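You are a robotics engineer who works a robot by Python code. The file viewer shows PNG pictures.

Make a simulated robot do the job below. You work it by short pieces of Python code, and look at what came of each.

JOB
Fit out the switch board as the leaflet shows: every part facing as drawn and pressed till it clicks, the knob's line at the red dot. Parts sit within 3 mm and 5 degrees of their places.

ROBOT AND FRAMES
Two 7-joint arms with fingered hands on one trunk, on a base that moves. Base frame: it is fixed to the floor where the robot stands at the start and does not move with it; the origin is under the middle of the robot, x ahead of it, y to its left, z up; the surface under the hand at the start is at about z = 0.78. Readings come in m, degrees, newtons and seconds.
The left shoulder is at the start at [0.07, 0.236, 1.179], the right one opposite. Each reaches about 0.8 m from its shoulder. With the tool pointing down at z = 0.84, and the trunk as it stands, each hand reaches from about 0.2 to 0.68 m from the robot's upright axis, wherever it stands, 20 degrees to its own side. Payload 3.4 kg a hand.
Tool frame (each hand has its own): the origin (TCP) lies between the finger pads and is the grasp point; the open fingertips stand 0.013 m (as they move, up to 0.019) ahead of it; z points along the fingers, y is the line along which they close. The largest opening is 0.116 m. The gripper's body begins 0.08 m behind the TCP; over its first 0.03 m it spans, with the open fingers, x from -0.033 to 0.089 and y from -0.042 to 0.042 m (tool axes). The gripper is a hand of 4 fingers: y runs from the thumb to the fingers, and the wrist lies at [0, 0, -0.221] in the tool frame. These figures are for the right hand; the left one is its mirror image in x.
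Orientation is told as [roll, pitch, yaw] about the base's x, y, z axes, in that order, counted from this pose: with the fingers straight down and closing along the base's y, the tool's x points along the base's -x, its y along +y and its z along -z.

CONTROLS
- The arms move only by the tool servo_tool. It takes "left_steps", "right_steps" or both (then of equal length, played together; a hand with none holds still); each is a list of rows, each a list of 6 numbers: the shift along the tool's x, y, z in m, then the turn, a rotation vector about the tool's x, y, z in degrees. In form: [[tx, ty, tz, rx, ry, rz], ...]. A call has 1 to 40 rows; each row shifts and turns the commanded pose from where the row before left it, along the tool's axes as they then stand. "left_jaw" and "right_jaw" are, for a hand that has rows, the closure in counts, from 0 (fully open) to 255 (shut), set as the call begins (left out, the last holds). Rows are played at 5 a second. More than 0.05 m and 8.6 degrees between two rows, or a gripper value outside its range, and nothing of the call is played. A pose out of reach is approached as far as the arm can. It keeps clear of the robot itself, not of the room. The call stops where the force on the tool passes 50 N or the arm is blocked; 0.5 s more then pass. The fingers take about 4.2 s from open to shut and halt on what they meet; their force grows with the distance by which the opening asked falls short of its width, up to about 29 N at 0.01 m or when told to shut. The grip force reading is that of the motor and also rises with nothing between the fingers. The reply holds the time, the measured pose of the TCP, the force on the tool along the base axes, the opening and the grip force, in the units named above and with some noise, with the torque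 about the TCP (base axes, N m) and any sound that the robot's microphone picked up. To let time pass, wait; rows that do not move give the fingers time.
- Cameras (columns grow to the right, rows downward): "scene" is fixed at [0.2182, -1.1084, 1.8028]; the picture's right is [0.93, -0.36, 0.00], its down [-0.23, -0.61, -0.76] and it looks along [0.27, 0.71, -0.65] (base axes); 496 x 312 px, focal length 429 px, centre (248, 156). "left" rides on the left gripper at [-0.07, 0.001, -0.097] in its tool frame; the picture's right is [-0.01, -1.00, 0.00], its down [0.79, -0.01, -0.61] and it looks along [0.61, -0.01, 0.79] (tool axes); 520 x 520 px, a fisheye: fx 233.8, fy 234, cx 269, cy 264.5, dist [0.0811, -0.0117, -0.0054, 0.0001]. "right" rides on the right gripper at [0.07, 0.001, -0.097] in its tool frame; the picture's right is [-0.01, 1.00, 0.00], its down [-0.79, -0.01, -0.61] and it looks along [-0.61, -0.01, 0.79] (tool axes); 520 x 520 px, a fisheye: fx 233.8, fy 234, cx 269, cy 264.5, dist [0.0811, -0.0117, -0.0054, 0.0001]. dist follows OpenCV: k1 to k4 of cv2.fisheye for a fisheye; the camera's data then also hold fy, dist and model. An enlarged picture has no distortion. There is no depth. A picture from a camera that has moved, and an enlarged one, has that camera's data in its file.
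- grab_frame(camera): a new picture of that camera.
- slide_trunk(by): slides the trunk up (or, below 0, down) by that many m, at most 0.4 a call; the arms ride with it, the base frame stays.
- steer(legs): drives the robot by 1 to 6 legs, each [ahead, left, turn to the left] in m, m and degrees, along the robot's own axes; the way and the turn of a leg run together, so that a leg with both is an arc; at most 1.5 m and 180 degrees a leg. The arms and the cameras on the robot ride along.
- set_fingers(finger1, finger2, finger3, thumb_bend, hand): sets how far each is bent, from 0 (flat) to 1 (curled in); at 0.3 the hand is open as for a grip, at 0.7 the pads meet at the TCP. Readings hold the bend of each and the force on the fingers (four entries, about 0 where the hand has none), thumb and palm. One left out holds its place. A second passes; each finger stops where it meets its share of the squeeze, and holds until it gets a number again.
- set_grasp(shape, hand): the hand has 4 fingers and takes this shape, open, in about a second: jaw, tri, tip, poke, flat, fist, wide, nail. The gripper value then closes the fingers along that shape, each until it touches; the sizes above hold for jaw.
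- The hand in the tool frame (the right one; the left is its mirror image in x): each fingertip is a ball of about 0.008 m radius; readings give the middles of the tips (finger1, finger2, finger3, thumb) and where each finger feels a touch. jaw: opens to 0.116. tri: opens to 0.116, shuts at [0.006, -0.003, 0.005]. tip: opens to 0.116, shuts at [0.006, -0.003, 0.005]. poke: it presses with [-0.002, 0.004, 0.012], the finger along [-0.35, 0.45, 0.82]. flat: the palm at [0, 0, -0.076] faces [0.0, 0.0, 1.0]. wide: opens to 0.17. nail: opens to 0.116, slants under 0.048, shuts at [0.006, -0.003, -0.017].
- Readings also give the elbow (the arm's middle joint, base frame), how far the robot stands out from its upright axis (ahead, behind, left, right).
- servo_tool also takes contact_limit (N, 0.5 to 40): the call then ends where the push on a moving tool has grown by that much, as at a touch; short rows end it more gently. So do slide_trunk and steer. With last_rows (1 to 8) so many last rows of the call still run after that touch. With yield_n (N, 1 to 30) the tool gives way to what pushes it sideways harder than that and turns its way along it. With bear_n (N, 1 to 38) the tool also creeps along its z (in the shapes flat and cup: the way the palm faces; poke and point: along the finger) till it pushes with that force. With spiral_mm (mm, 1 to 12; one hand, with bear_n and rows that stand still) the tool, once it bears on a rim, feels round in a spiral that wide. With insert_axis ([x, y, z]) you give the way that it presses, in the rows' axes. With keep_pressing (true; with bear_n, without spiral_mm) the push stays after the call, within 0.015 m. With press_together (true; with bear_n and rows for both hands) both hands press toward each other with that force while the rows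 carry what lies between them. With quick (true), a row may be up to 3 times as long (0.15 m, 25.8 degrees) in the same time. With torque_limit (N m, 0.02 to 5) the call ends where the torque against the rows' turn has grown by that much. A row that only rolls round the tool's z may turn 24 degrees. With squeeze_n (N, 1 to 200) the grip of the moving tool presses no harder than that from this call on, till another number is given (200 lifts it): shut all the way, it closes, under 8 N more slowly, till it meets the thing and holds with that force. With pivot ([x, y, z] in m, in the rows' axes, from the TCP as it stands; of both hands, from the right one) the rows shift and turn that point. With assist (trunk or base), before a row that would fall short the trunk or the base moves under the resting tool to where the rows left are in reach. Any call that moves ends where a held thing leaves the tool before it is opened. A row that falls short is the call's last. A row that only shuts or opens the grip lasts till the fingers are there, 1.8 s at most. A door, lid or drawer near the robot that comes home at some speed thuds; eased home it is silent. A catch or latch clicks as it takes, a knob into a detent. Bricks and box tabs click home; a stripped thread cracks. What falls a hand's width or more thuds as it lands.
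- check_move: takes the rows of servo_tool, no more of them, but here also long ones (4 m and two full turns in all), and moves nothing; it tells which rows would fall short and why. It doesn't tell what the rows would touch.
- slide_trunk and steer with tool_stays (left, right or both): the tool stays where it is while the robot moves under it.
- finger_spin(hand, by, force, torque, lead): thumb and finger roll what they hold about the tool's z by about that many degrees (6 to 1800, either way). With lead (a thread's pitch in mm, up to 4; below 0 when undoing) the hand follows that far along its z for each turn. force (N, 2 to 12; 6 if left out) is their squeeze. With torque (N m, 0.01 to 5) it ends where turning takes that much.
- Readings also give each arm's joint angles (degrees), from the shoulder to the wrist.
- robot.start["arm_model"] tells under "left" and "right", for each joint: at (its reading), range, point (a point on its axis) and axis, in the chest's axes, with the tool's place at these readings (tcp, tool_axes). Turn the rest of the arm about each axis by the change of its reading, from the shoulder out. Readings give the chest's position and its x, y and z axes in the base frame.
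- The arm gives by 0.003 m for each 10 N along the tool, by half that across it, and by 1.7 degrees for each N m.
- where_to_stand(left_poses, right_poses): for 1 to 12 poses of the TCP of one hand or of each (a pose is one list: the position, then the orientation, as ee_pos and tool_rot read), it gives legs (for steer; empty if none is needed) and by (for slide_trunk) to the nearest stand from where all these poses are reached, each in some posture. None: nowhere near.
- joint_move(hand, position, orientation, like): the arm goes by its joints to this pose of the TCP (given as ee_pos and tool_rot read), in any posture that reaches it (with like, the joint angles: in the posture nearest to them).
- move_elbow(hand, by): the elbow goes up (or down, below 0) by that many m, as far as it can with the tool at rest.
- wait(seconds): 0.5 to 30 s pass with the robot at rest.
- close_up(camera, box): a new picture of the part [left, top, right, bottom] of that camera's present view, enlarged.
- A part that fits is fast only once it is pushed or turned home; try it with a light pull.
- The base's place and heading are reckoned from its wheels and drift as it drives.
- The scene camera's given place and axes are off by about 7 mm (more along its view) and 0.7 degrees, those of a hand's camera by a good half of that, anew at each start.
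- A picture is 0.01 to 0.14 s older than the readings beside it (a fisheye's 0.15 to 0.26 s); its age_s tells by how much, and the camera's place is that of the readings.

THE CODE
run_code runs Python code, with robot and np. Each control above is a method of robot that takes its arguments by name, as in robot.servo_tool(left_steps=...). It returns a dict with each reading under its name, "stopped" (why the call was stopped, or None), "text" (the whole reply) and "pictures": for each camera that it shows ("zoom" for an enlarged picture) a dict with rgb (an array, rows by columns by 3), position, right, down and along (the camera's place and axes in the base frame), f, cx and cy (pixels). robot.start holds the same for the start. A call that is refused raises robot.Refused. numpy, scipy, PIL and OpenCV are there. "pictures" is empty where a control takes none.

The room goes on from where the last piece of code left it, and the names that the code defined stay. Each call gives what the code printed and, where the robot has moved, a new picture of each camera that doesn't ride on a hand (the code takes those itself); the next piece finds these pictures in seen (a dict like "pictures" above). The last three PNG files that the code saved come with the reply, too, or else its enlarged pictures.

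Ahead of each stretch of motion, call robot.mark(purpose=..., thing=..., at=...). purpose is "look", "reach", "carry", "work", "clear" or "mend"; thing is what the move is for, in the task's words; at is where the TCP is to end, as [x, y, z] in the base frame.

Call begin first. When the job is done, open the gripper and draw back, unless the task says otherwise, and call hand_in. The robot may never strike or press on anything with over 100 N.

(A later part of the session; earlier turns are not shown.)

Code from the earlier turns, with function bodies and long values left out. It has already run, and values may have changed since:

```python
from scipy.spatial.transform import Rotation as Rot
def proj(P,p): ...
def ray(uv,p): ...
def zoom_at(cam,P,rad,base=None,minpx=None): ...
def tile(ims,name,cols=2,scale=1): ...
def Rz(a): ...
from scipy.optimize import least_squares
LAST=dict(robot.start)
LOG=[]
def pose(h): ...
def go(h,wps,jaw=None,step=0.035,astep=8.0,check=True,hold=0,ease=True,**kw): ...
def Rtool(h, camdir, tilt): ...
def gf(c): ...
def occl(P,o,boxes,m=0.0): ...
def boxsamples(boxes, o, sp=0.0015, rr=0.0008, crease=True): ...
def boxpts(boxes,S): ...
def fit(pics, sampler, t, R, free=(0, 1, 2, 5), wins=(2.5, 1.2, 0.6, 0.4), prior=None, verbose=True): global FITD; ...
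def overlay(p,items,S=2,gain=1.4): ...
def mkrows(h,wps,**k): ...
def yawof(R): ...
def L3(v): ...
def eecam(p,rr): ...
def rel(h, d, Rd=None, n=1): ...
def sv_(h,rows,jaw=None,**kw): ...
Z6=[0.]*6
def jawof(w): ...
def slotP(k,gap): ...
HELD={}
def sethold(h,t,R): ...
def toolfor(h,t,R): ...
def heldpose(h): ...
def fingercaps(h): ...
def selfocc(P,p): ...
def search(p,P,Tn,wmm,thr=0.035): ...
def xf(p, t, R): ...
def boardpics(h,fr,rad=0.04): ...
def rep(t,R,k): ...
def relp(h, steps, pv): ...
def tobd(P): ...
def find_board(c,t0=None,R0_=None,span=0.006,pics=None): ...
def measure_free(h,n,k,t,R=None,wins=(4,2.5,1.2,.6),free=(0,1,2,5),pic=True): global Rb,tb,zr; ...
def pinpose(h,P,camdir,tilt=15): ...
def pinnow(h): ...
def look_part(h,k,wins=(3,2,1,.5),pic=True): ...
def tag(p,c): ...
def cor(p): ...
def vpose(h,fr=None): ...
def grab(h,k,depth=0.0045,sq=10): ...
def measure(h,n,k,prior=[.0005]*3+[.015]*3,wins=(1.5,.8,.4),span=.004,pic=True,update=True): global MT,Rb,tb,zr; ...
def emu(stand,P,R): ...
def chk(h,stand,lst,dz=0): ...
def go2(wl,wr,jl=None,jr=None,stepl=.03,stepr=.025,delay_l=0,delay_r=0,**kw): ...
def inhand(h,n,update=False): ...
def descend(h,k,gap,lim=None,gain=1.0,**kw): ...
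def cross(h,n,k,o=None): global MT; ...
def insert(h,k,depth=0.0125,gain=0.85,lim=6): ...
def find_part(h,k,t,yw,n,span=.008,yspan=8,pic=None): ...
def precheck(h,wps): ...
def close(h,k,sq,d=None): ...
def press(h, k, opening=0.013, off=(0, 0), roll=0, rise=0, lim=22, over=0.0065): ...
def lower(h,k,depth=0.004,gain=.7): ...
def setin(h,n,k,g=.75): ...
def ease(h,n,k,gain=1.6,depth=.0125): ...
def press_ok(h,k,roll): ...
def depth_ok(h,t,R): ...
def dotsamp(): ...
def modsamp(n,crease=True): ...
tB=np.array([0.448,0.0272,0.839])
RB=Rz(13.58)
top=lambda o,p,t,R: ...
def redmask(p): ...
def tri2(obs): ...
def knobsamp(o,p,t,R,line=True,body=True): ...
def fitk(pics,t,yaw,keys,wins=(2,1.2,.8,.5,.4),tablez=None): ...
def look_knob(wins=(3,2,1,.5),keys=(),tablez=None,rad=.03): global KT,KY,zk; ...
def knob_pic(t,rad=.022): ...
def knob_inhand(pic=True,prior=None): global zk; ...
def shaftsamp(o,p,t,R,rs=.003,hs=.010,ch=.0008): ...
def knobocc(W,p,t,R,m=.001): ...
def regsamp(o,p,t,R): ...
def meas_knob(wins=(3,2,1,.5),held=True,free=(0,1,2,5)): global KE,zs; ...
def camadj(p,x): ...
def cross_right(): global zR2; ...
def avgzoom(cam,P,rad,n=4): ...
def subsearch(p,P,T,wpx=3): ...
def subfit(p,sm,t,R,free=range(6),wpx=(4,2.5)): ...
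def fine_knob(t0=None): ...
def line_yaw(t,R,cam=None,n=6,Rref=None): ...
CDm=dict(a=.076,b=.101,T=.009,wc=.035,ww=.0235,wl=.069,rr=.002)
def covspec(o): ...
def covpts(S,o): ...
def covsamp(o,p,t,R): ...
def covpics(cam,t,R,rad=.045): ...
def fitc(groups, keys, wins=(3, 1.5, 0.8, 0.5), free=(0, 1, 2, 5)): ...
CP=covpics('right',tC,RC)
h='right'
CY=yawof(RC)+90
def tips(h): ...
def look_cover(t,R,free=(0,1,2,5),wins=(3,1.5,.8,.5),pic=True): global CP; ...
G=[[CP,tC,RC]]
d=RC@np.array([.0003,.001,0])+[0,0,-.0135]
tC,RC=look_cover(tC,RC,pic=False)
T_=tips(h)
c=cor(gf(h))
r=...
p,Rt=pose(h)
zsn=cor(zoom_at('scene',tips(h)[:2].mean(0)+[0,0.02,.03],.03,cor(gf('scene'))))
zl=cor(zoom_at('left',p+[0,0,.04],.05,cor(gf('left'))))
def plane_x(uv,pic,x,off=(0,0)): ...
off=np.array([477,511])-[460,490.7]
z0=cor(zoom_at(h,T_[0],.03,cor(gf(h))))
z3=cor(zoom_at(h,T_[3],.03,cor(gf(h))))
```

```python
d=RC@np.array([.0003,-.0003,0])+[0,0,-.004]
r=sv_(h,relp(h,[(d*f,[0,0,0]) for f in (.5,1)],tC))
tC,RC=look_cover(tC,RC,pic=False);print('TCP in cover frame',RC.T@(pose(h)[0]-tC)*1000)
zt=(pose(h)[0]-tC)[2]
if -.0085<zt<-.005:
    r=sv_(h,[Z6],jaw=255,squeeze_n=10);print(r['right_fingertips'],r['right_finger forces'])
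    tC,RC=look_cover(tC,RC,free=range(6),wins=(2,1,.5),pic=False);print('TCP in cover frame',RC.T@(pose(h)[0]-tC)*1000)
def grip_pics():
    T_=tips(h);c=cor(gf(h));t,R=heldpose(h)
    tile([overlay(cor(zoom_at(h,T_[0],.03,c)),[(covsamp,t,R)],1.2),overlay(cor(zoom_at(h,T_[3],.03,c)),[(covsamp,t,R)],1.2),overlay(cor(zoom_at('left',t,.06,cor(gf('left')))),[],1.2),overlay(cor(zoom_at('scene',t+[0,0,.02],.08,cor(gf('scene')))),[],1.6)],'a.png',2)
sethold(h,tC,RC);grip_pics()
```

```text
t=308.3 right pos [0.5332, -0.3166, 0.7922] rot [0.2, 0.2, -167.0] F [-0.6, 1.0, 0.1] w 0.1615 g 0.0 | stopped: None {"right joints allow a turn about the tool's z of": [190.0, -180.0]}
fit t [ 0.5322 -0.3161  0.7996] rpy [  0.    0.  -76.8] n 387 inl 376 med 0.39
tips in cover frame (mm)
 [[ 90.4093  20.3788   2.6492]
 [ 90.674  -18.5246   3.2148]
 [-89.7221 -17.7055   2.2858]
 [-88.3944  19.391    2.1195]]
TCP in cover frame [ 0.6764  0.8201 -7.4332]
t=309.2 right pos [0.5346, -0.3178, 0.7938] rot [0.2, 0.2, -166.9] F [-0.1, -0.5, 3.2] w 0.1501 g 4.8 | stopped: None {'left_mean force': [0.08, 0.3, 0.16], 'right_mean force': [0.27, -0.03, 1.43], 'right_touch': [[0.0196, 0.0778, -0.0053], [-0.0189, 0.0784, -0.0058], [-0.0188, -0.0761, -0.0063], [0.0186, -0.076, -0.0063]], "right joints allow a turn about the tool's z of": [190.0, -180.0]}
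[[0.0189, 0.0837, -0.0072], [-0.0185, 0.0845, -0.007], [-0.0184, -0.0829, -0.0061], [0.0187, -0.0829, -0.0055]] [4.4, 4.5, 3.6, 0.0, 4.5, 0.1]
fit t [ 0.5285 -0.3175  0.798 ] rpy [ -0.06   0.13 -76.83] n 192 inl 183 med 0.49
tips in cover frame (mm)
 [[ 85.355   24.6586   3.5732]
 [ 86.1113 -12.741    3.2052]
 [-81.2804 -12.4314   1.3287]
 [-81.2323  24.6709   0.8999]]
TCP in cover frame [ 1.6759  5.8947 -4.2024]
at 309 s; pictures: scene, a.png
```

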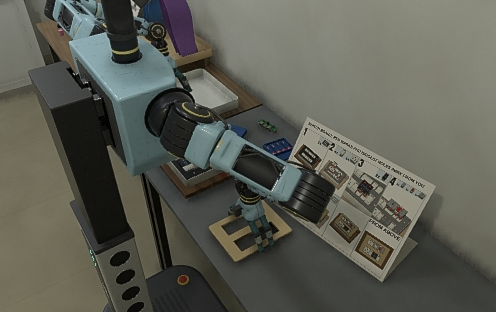

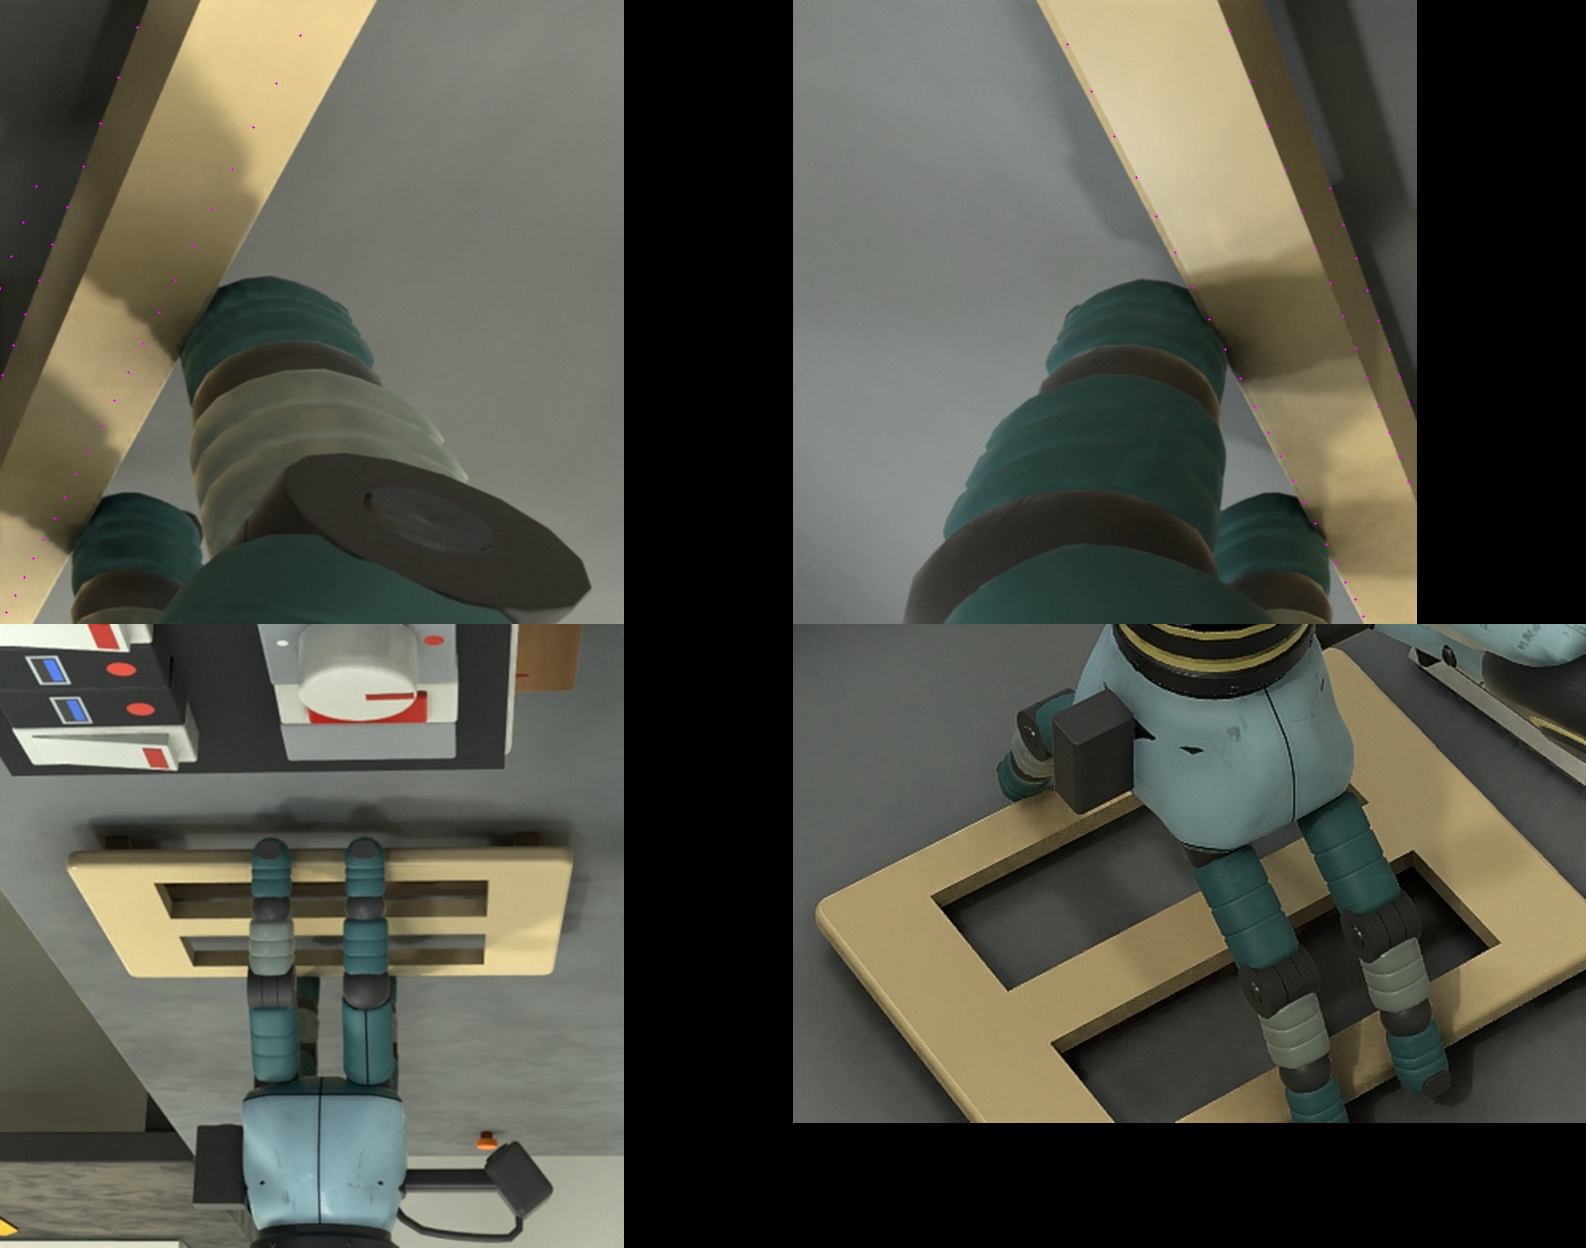

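```python
def cover_inhand(wins=(3,1.5,.8,.5),t0=None):
    global CP
    t2,R2=heldpose(h) if t0 is None else t0
    CP=covpics(h,t2,R2);t,R=fit(CP,covsamp,t2,R2,free=range(6),wins=wins);sethold(h,t,R)
    p,Rt=pose(h);print('cover in tool (mm)',HELD[h][0]*1000,'rot',Rot.from_matrix(Rz(CY-90).T@Rtool(h,CY,0)@HELD[h][1]).as_rotvec(degrees=True),LAST['right_finger forces'])
    return t,R
t,R=cover_inhand(t0=(pose(h)[0]+[0,0,.0065],Rz(CY-90)),wins=(4,2,1,.5))
robot.mark(purpose='carry',thing='cover plate',at=L3(tB+[0,0,.002]))
r=sv_(h,relp(h,[([0,0,z],[0,0,0]) for z in (.0015,.0035,.0055,.007)],t));print(r['right_fingertips'])
t,R=cover_inhand();grip_pics()
```

```text
fit t [ 0.535  -0.3186  0.802 ] rpy [  0.     0.11 -76.83] n 378 inl 376 med 0.22
cover in tool (mm) [ 0.1913  0.875  -8.1909] rot [-0.1964  0.3124  0.0717] [4.4, 4.5, 3.6, 0.0, 4.5, 0.1]
t=310.4 right pos [0.535, -0.3169, 0.8001] rot [0.2, 0.2, -166.9] F [0.3, -0.7, 0.1] w 0.1501 g 4.8 | stopped: None {'right_touch': [[0.0189, 0.077, -0.0052], [-0.0187, 0.0774, -0.0049], [-0.0188, -0.0765, -0.0061], [0.0191, -0.0769, -0.0058]], "right joints allow a turn about the tool's z of": [190.0, -180.0]}
[[0.02, 0.084, -0.0062], [-0.0199, 0.0841, -0.0061], [-0.0184, -0.0829, -0.0061], [0.0187, -0.0829, -0.0055]]
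fit t [ 0.5353 -0.3173  0.8075] rpy [  0.13   0.17 -76.86] n 373 inl 371 med 0.28
cover in tool (mm) [ 0.2126  0.5156 -7.3875] rot [-0.0678  0.3687  0.0375] [3.9, 3.9, 3.2, 0.1, 4.7, 0.0]
at 310 s; pictures: scene, a.png
```

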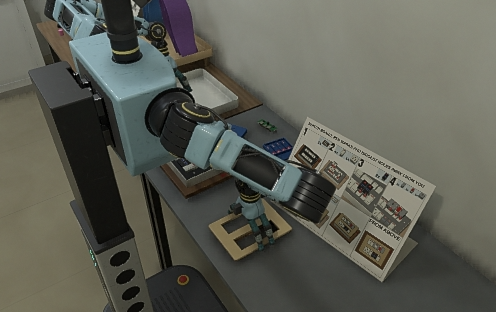

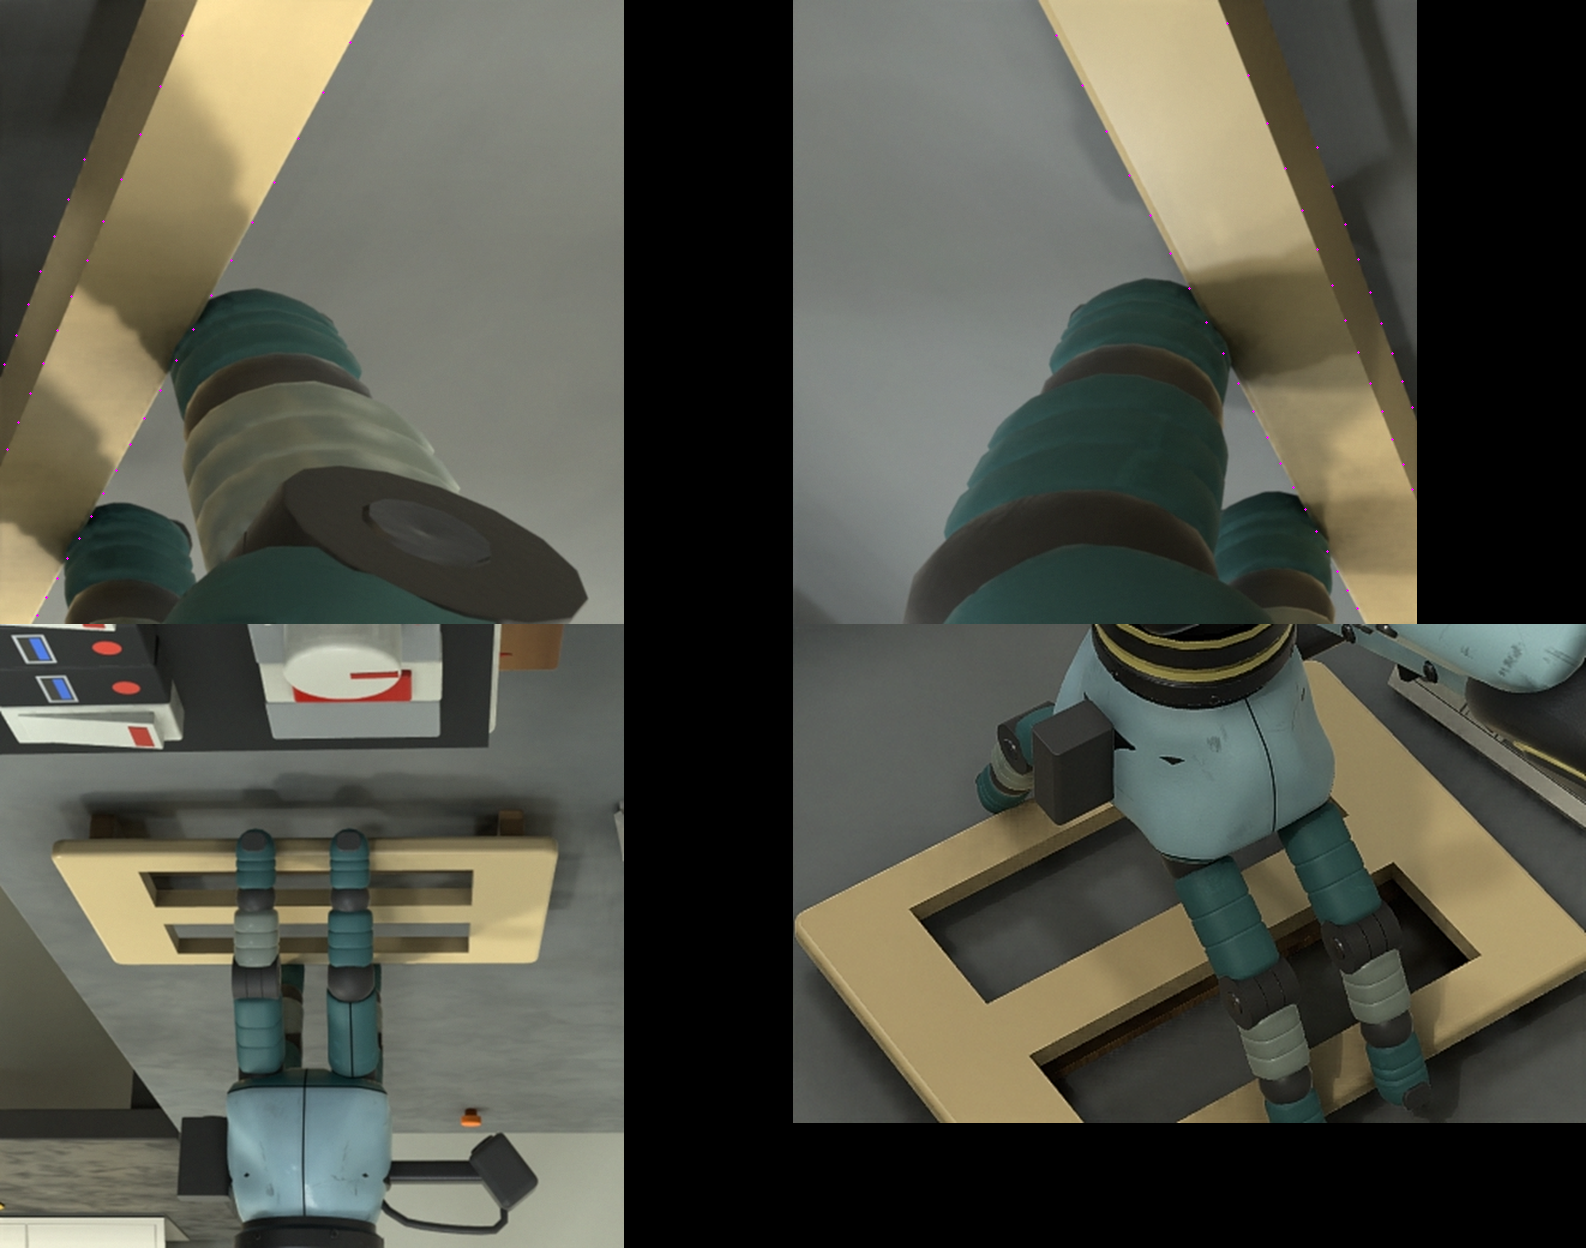

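```python
r=sv_(h,relp(h,[([0,0,z],[0,0,0]) for z in (.002,.005,.008,.010)],t)+[Z6]*3);print(r['right_fingertips'])
t,R=cover_inhand(wins=(2,1,.5,.4))
```

```text
t=311.9 right pos [0.5335, -0.3162, 0.8085] rot [0.2, 0.2, -166.9] F [-0.7, 0.2, -0.8] w 0.1502 g 5.2 | stopped: None {'left_mean force': [0.18, -0.03, -0.17], 'right_mean force': [0.12, -0.11, -0.85], 'right_touch': [[0.0184, 0.0781, -0.006], [-0.0185, 0.0779, -0.0063], [-0.0196, -0.0756, -0.0063], [0.019, -0.0761, -0.0062]], "right joints allow a turn about the tool's z of": [190.0, -180.0]}
[[0.0194, 0.0837, -0.0061], [-0.0186, 0.0843, -0.0069], [-0.0184, -0.0829, -0.0061], [0.0187, -0.0829, -0.0055]]
fit t [ 0.5338 -0.3166  0.8159] rpy [  0.14   0.14 -76.86] n 369 inl 361 med 0.35
cover in tool (mm) [ 0.2065  0.5009 -7.3893] rot [-0.0629  0.344   0.0379] [3.4, 3.4, 2.7, 0.0, 4.3, 0.0]
at 312 s; pictures: scene, 1570_zoom.png, 1571_zoom.png, 1572_zoom.png
```

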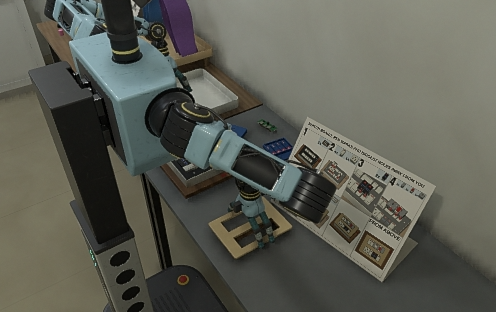

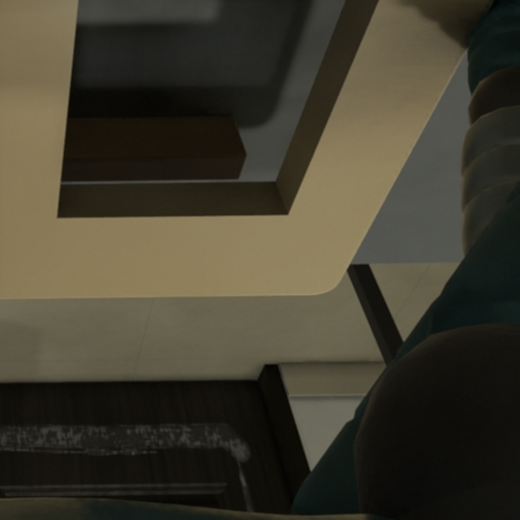

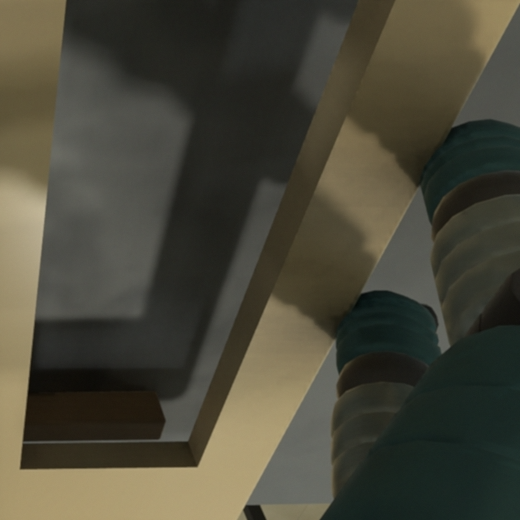

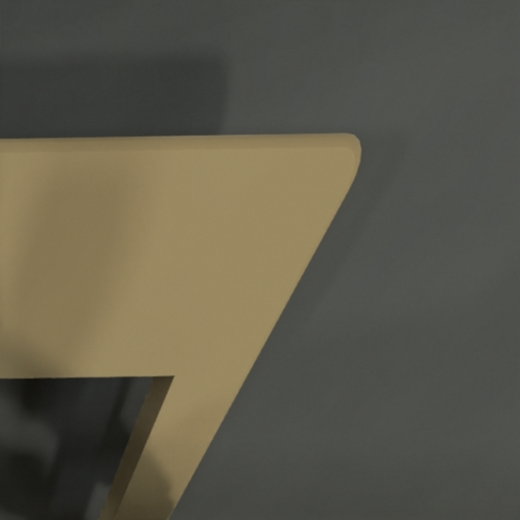

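```python
r=sv_(h,relp(h,[([-z*.1,z*.3,z],[0,0,0]) for z in (.002,.006,.010,.014,.017)],t),jaw=255,squeeze_n=13);print(r['right_fingertips'])
t,R=cover_inhand(wins=(2,1,.5,.4));grip_pics()
```

```text
t=313.4 right pos [0.5333, -0.3114, 0.8267] rot [0.2, 0.2, -166.9] F [-0.3, -0.3, -1.0] w 0.1509 g 5.1 | stopped: None {'right_touch': [[0.0193, 0.078, -0.0057], [-0.0184, 0.0783, -0.0057], [-0.0194, -0.0758, -0.0066], [0.018, -0.0761, -0.0048]], "right joints allow a turn about the tool's z of": [190.0, -180.0]}
[[0.0194, 0.0837, -0.0061], [-0.0186, 0.0843, -0.0069], [-0.0184, -0.0829, -0.0061], [0.0185, -0.0822, -0.0051]]
fit t [ 0.5337 -0.3124  0.834 ] rpy [ -0.47   0.   -76.88] n 372 inl 371 med 0.33
cover in tool (mm) [ 0.2079  1.1306 -7.2675] rot [-0.6734  0.2015  0.0219] [3.8, 3.7, 2.4, 0.1, 5.0, 0.0]
at 313 s; pictures: scene, a.png
```

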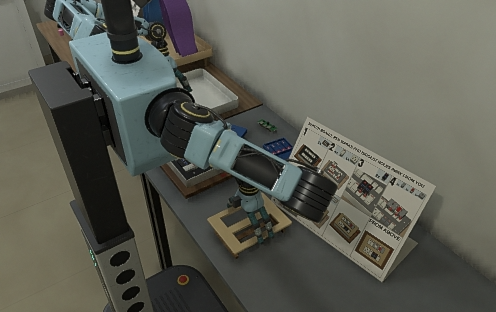

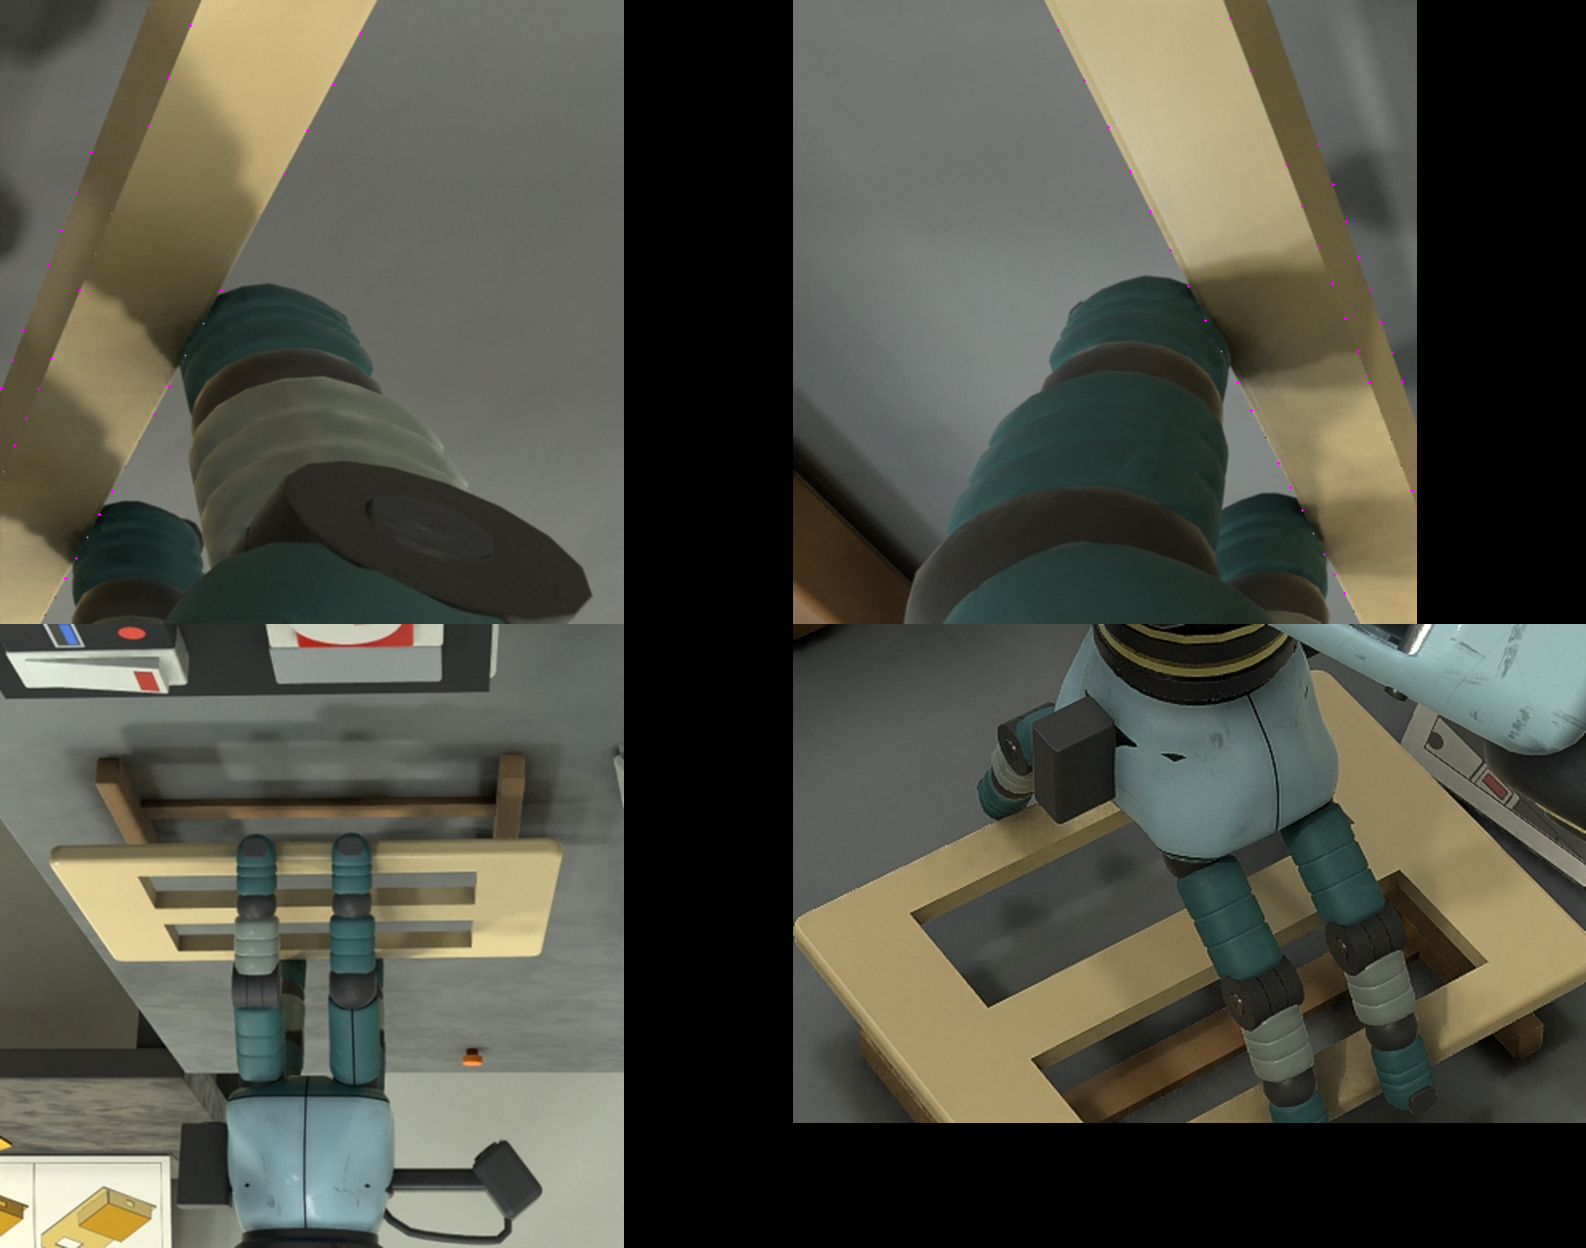

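```python
y0=yawof(R);y1=yawof(RB)
wps=[toolfor(h,[.525,-.285,.874],Rz(y0+12)),toolfor(h,[.50,-.185,.888],Rz(y0+45)),toolfor(h,tB+[0,0,.043],RB)]
r=go(h,wps,step=.024,astep=6.5);print(r['right_fingertips'])
t,R=cover_inhand(wins=(2,1,.5,.4))
tile([overlay(cor(gf(h)),[(covsamp,t,R)],1.6),overlay(cor(zoom_at('left',tB+[0,0,.015],.09,cor(gf('left')))),[],1.6)],'a.png',2)
tile([overlay(p,[(covsamp,t,R)],1.1) for p in CP],'kn1.png',3)
```

```text
t=317.5 right pos [0.444, 0.028, 0.8769] rot [0.2, 0.7, -76.2] F [0.4, 0.6, 0.3] w 0.1533 g 5.2 | stopped: None {'right_touch': [[0.019, 0.0772, -0.0046], [-0.0193, 0.0782, -0.0046], [-0.02, -0.0756, -0.0064], [0.0177, -0.0769, -0.0053]], "right joints allow a turn about the tool's z of": [220.0, -100.0]}
[[0.0186, 0.085, -0.0059], [-0.019, 0.0845, -0.0063], [-0.0184, -0.0829, -0.0061], [0.0185, -0.0836, -0.0057]]
fit t [0.4445 0.0282 0.8839] rpy [-0.35  0.19 13.83] n 368 inl 362 med 0.35
cover in tool (mm) [ 0.1967  0.5323 -6.9827] rot [-1.0536  0.3917  0.0314] [3.2, 3.9, 3.0, 0.1, 4.1, 0.0]
at 318 s; pictures: scene, a.png, kn1.png
```

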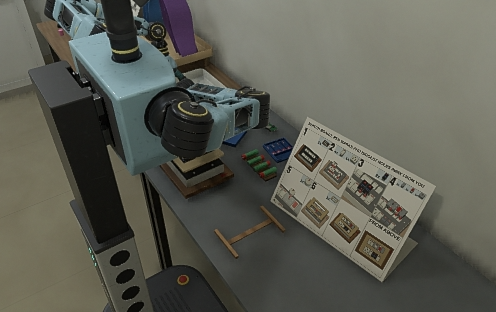

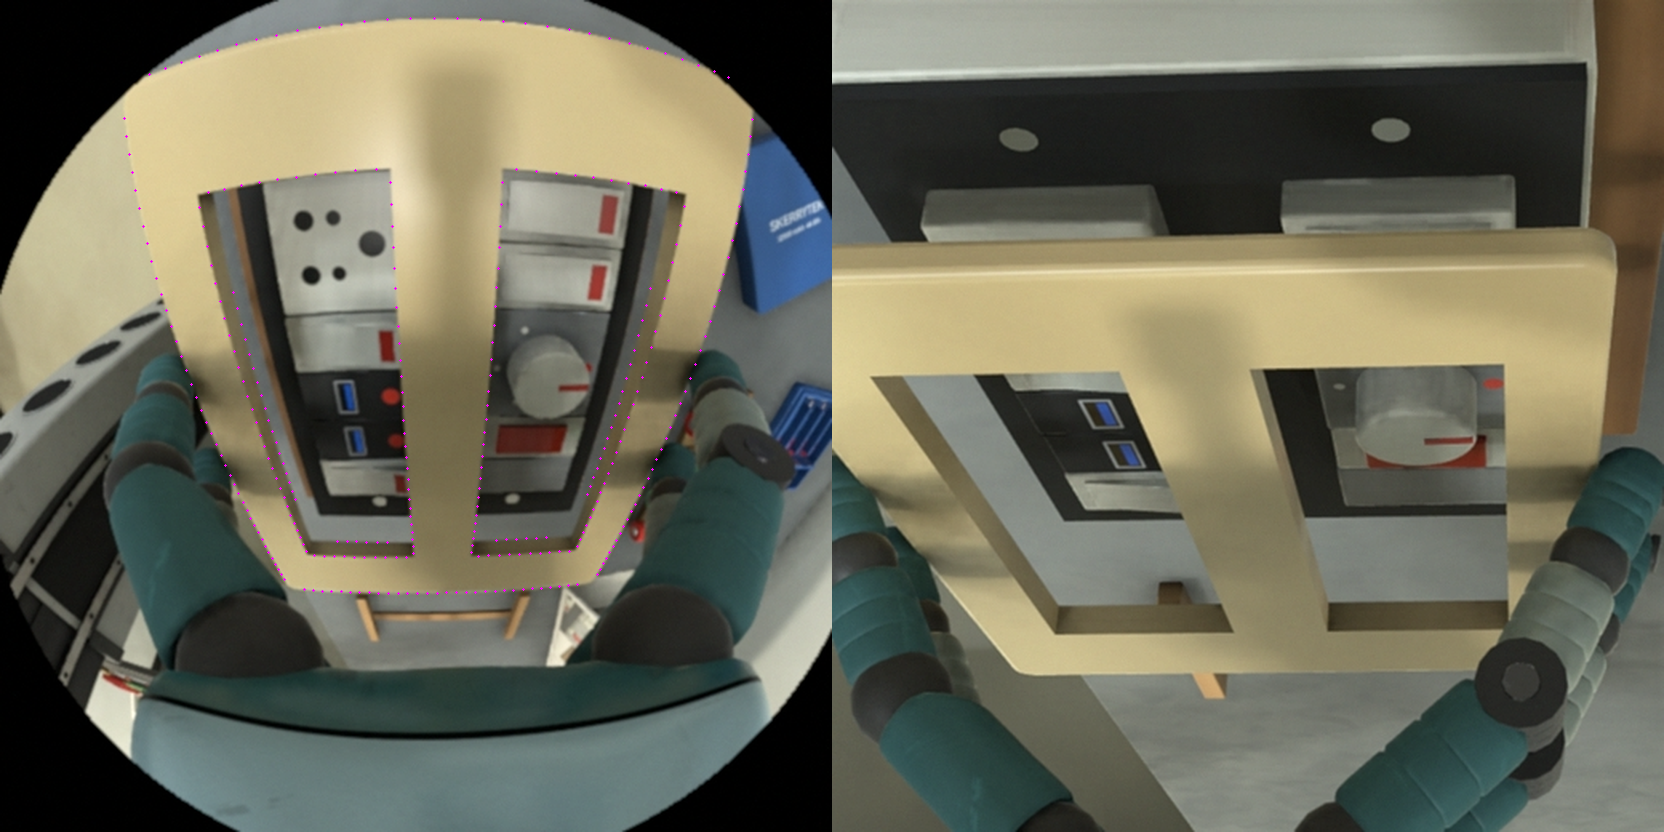

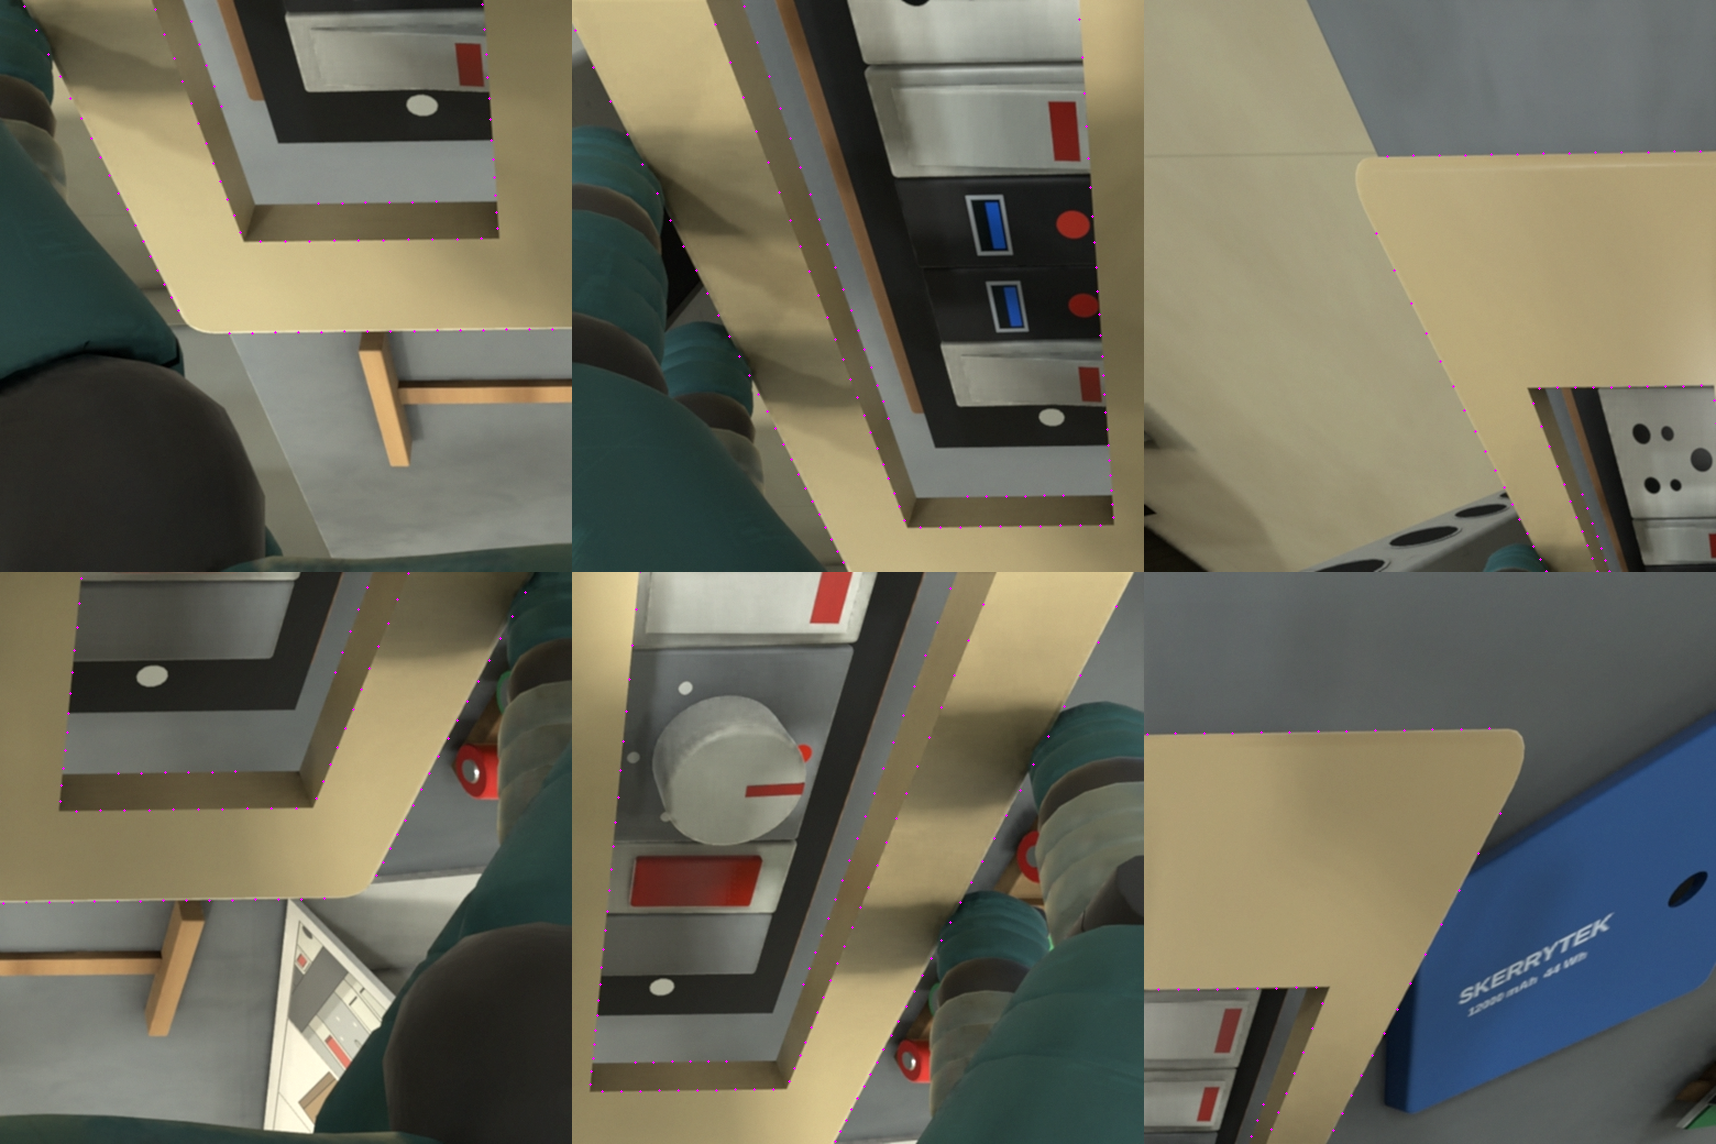

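```python
def covboxes():
    a,b,T,wc,ww,wl=[CDm[k] for k in ('a','b','T','wc','ww','wl')]
    B=[((-a,-b,-T),(-wc-ww,b,0)),((wc+ww,-b,-T),(a,b,0)),((-wc+ww,-b,-T),(wc-ww,b,0)),((-a,-b,-T),(a,-wl,0)),((-a,wl,-T),(a,b,0))]
    return [(np.array(l),np.array(u)) for l,u in B]
CH=[None];ML=.0225;MY=.0682
def bd2(o,p,t,R):
    rows=[(np.array([x-ML,-MY,0]),np.array([x+ML,MY,.009])) for x in (-.035,.035)]
    P=[];T=[];W=[]
    c=[(-.071,-.096),(.071,-.096),(.071,.096),(-.071,.096)]
    for i in range(4):
        a=np.array([*c[i-1],0]);b=np.array([*c[i],0]);l=np.linalg.norm(b-a);nn=(a+b)/2;nn/=np.linalg.norm(nn)
        if (o-a)@nn>-.004: continue
        for s in np.linspace(.002,l-.002,int(l/.003)): P.append(a+(b-a)*s/l);T.append((b-a)/l);W.append(1)
    for sx in (1,-1):
        for sy in (1,-1):
            for a in np.linspace(0,6.283,20,endpoint=False): P.append([sx*.035+.0035*np.cos(a),sy*.083+.0035*np.sin(a),0.0002]);T.append([-np.sin(a),np.cos(a),0]);W.append(1)
    P=np.array(P);T=np.array(T);W=np.array(W,float);ok=~occl(P,o,[(l,u+[0,0,.003]) for l,u in rows],.001);P,T,W=P[ok],T[ok],W[ok]
    P2,T2,W2=boxpts(rows,boxsamples(rows,o,sp=.003,crease=False))
    P3,T3,W3=dotsamp();P3=P3+[.035,0,.009]
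    P=np.r_[P,P2,P3];T=np.r_[T,T2,T3];W=np.r_[W,W2*.7,W3*.6]
    Pw=P@R.T+t;ok=~knobocc(Pw,p,t+R@[.035,0,.0235],R)
    if CH[0] is not None:
        tt,RR=CH[0];ok&=~occl((Pw-tt)@RR,RR.T@(p['position']-tt),covboxes(),.001)
    return P[ok],T[ok],W[ok]
BE={'right':(tB.copy(),RB.copy()),'left':(tB.copy(),RB.copy())};CE={}
def subfitm(pics,sm,t,R,free=range(6),wpx=(3,2)):
    free=list(free)
    for w in wpx:
        D=[]
        for p in pics:
            P,T,W=sm(R.T@(p['position']-t),p,t,R);Pw=P@R.T+t;uv=proj(Pw,p);k=(uv.min(1)>8)&(uv.max(1)<512)&~selfocc(Pw,p)&((Pw-p['position'])@p['along']>.02)
            if k.sum()<2: continue
            P,T,W=P[k],T[k],W[k];q,n,ok=subsearch(p,P@R.T+t,T@R.T,w);D.append((p,P[ok],q[ok],n[ok],W[ok]))
        def ap(x):
            d=np.zeros(6);d[free]=x;return t+d[:3]*1e-3,Rot.from_rotvec(d[3:],degrees=True).as_matrix()@R
        def res(x):
            tt,RR=ap(x);return np.concatenate([((proj(P@RR.T+tt,p)-q)*n).sum(1)*W for p,P,q,n,W in D])
        s=least_squares(res,np.zeros(len(free)),loss='soft_l1',f_scale=.4);t,R=ap(s.x)
    return t,R,round(np.median(np.abs(s.fun)),2),len(s.fun)
def meas_cover(wins=(4,2.5,1.5,.8),held=True):
    global CREL
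    ims=[];CREL={}
    for cam in ('right','left'):
        if cam=='right': t,R=heldpose(h) if held else CE['right']
        else:
            tb_,Rb_=BE['left'];t=tb_+Rb_@CREL['right'][0];R=Rb_@CREL['right'][2]
        pics=covpics(cam,t-[0,0,.012],R,rad=.04)
        t,R=fit(pics,covsamp,t,R,free=(0,1,2),wins=wins,verbose=False);t,R,m1,n1=subfitm(pics,covsamp,t,R,wpx=(4,2.5));CH[0]=(t,R);CE[cam]=(t,R)
        if cam=='right' and held: sethold(h,t,R)
        tb_,Rb_=fit(pics,bd2,*BE[cam],free=(0,1,2),wins=wins,verbose=False);tb_,Rb_,m2,n2=subfitm(pics,bd2,tb_,Rb_,wpx=(4,2.5),free=range(6) if t[2]>.865 else (0,1,2,5));BE[cam]=(tb_,Rb_)
        e=Rb_.T@(t-tb_);rv=Rot.from_matrix(Rb_.T@R).as_rotvec(degrees=True);CREL[cam]=(e,rv,Rb_.T@R)
        print(cam,'cover top vs grid (mm)',(e*1000).round(2),'rot',rv.round(2),'| board',tb_,Rot.from_matrix(RB.T@Rb_).as_rotvec(degrees=True).round(2),m1,n1,m2,n2)
        if cam=='right': ims+=[overlay(p,[(covsamp,t,R),(bd2,tb_,Rb_)],1.15) for p in (pics[0],pics[1],pics[-3],pics[-2])]
        else: ims+=[overlay(p,[(covsamp,t,R),(bd2,tb_,Rb_)],1.15) for p in (pics[2],pics[-1])]
    tile(ims,'a.png',3)
meas_cover()
```

```text
right cover top vs grid (mm) [-3.03 -0.81 42.56] rot [-0.56  0.11 -0.24] | board [0.447  0.0299 0.8413] [0.22 0.07 0.5 ] 0.28 334 0.17 479
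left cover top vs grid (mm) [-2.98 -0.04 42.59] rot [-0.4   0.23 -0.13] | board [0.4484 0.0269 0.8387] [-0.05 -0.16  0.08] 0.23 938 0.34 612
at 318 s; pictures: a.png
```

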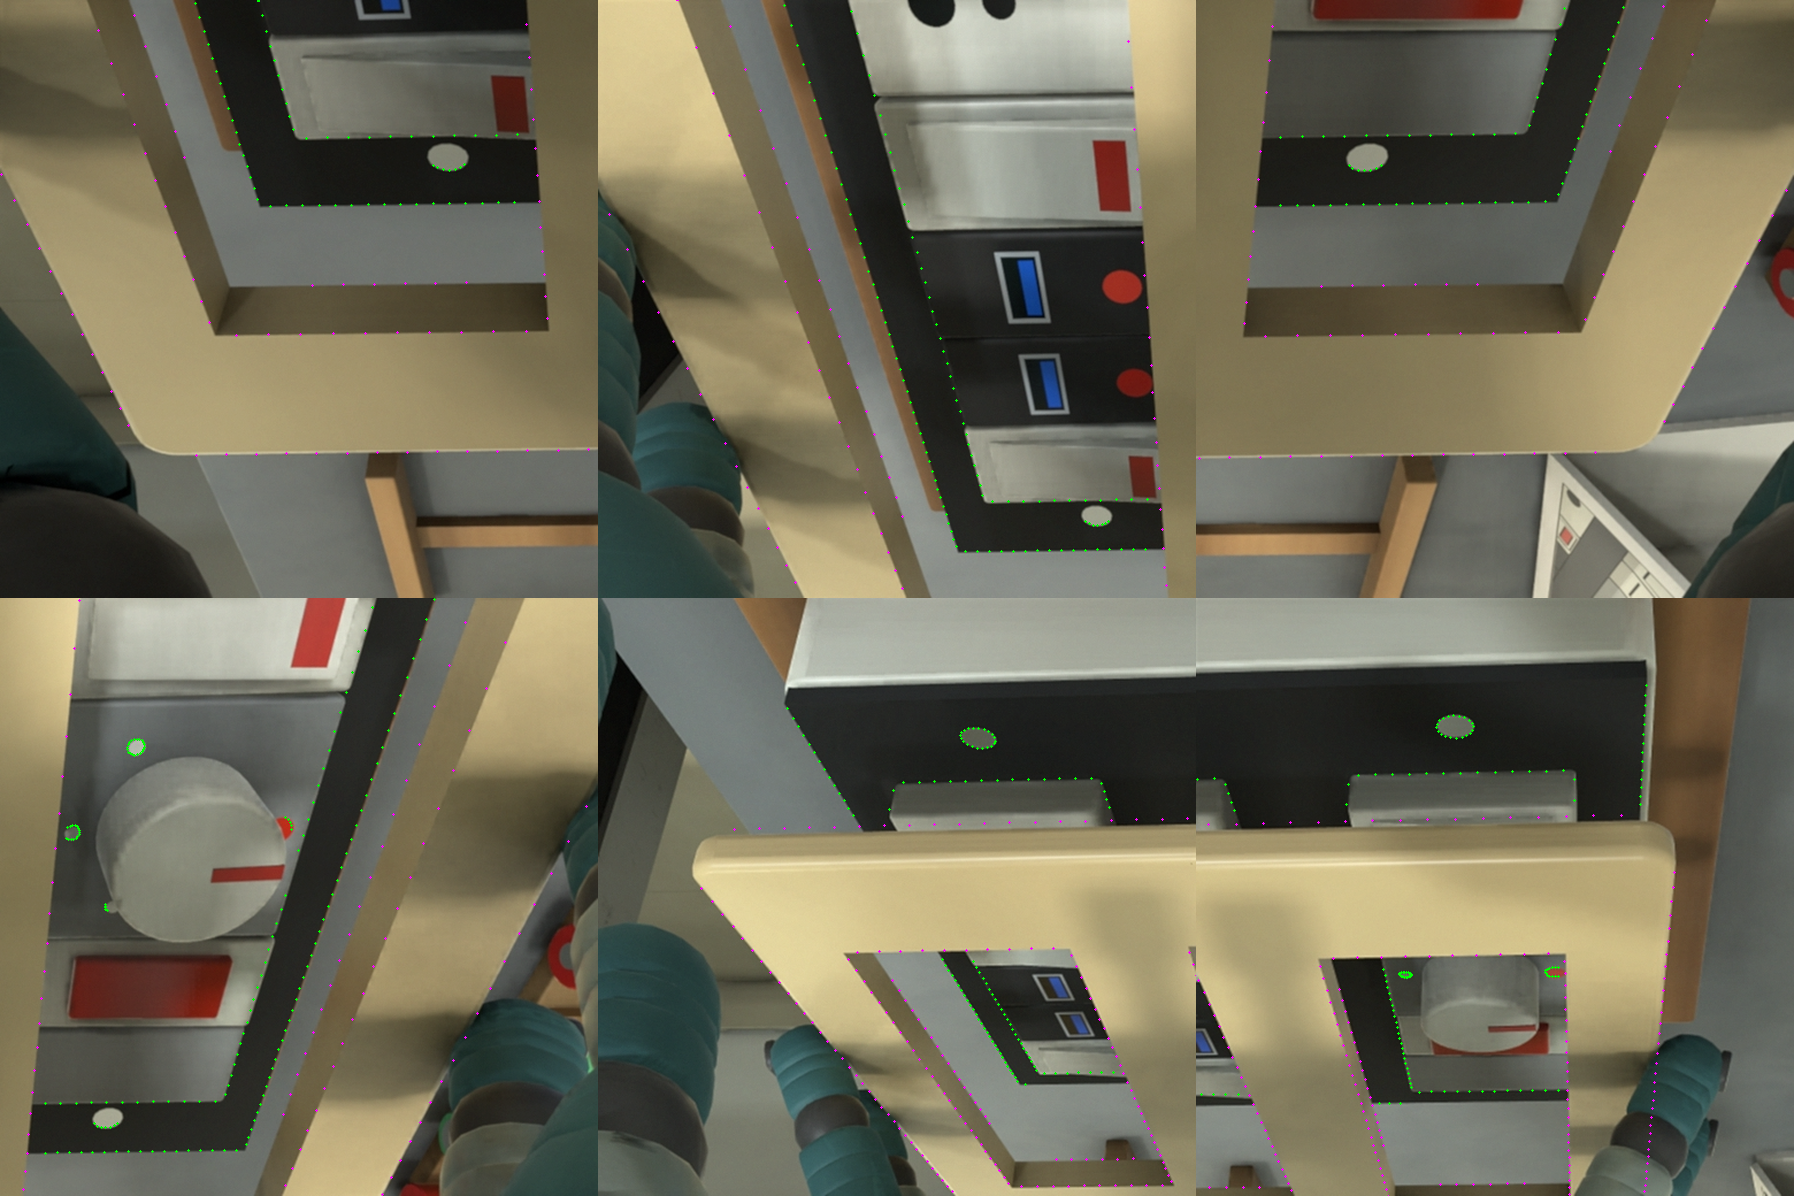

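```python
def cov_err():
    e=(CREL['right'][0]+CREL['left'][0])/2;rv=(CREL['right'][1]+CREL['left'][1])/2;return e,rv
e,rv=cov_err();c=-RB@np.array([e[0],e[1],0])*.85;dz=e[2]-.0215;pv=heldpose(h)[0]
r=sv_(h,relp(h,[(c*min(1,f*2.5)+[0,0,-dz*f],-RB@rv*min(1,f*2.5)) for f in (.12,.38,.64,.84,.95,1)],pv),contact_limit=3)
meas_cover(wins=(2.5,1.5,.8))
```

```text
t=319.1 right pos [0.448, 0.0272, 0.8559] rot [0.1, 1.5, -76.3] F [-0.5, -0.2, -0.7] w 0.1494 g 4.8 | stopped: None {'right_touch': [[0.0187, 0.0782, -0.0052], [-0.0187, 0.0786, -0.0043], [-0.0194, -0.0761, -0.0054], [0.0188, -0.0758, -0.006]], "right joints allow a turn about the tool's z of": [210.0, -100.0]}
right cover top vs grid (mm) [ 0.37 -0.21 22.29] rot [0.76 0.2  0.1 ] | board [0.4483 0.0277 0.8407] [0.22 0.07 0.07] 0.24 346 0.23 206
left cover top vs grid (mm) [ 0.33 -0.91 22.  ] rot [1.07 0.33 0.23] | board [0.448  0.0279 0.839 ] [-0.05 -0.16  0.05] 0.17 969 0.37 616
at 319 s; pictures: scene, a.png
```

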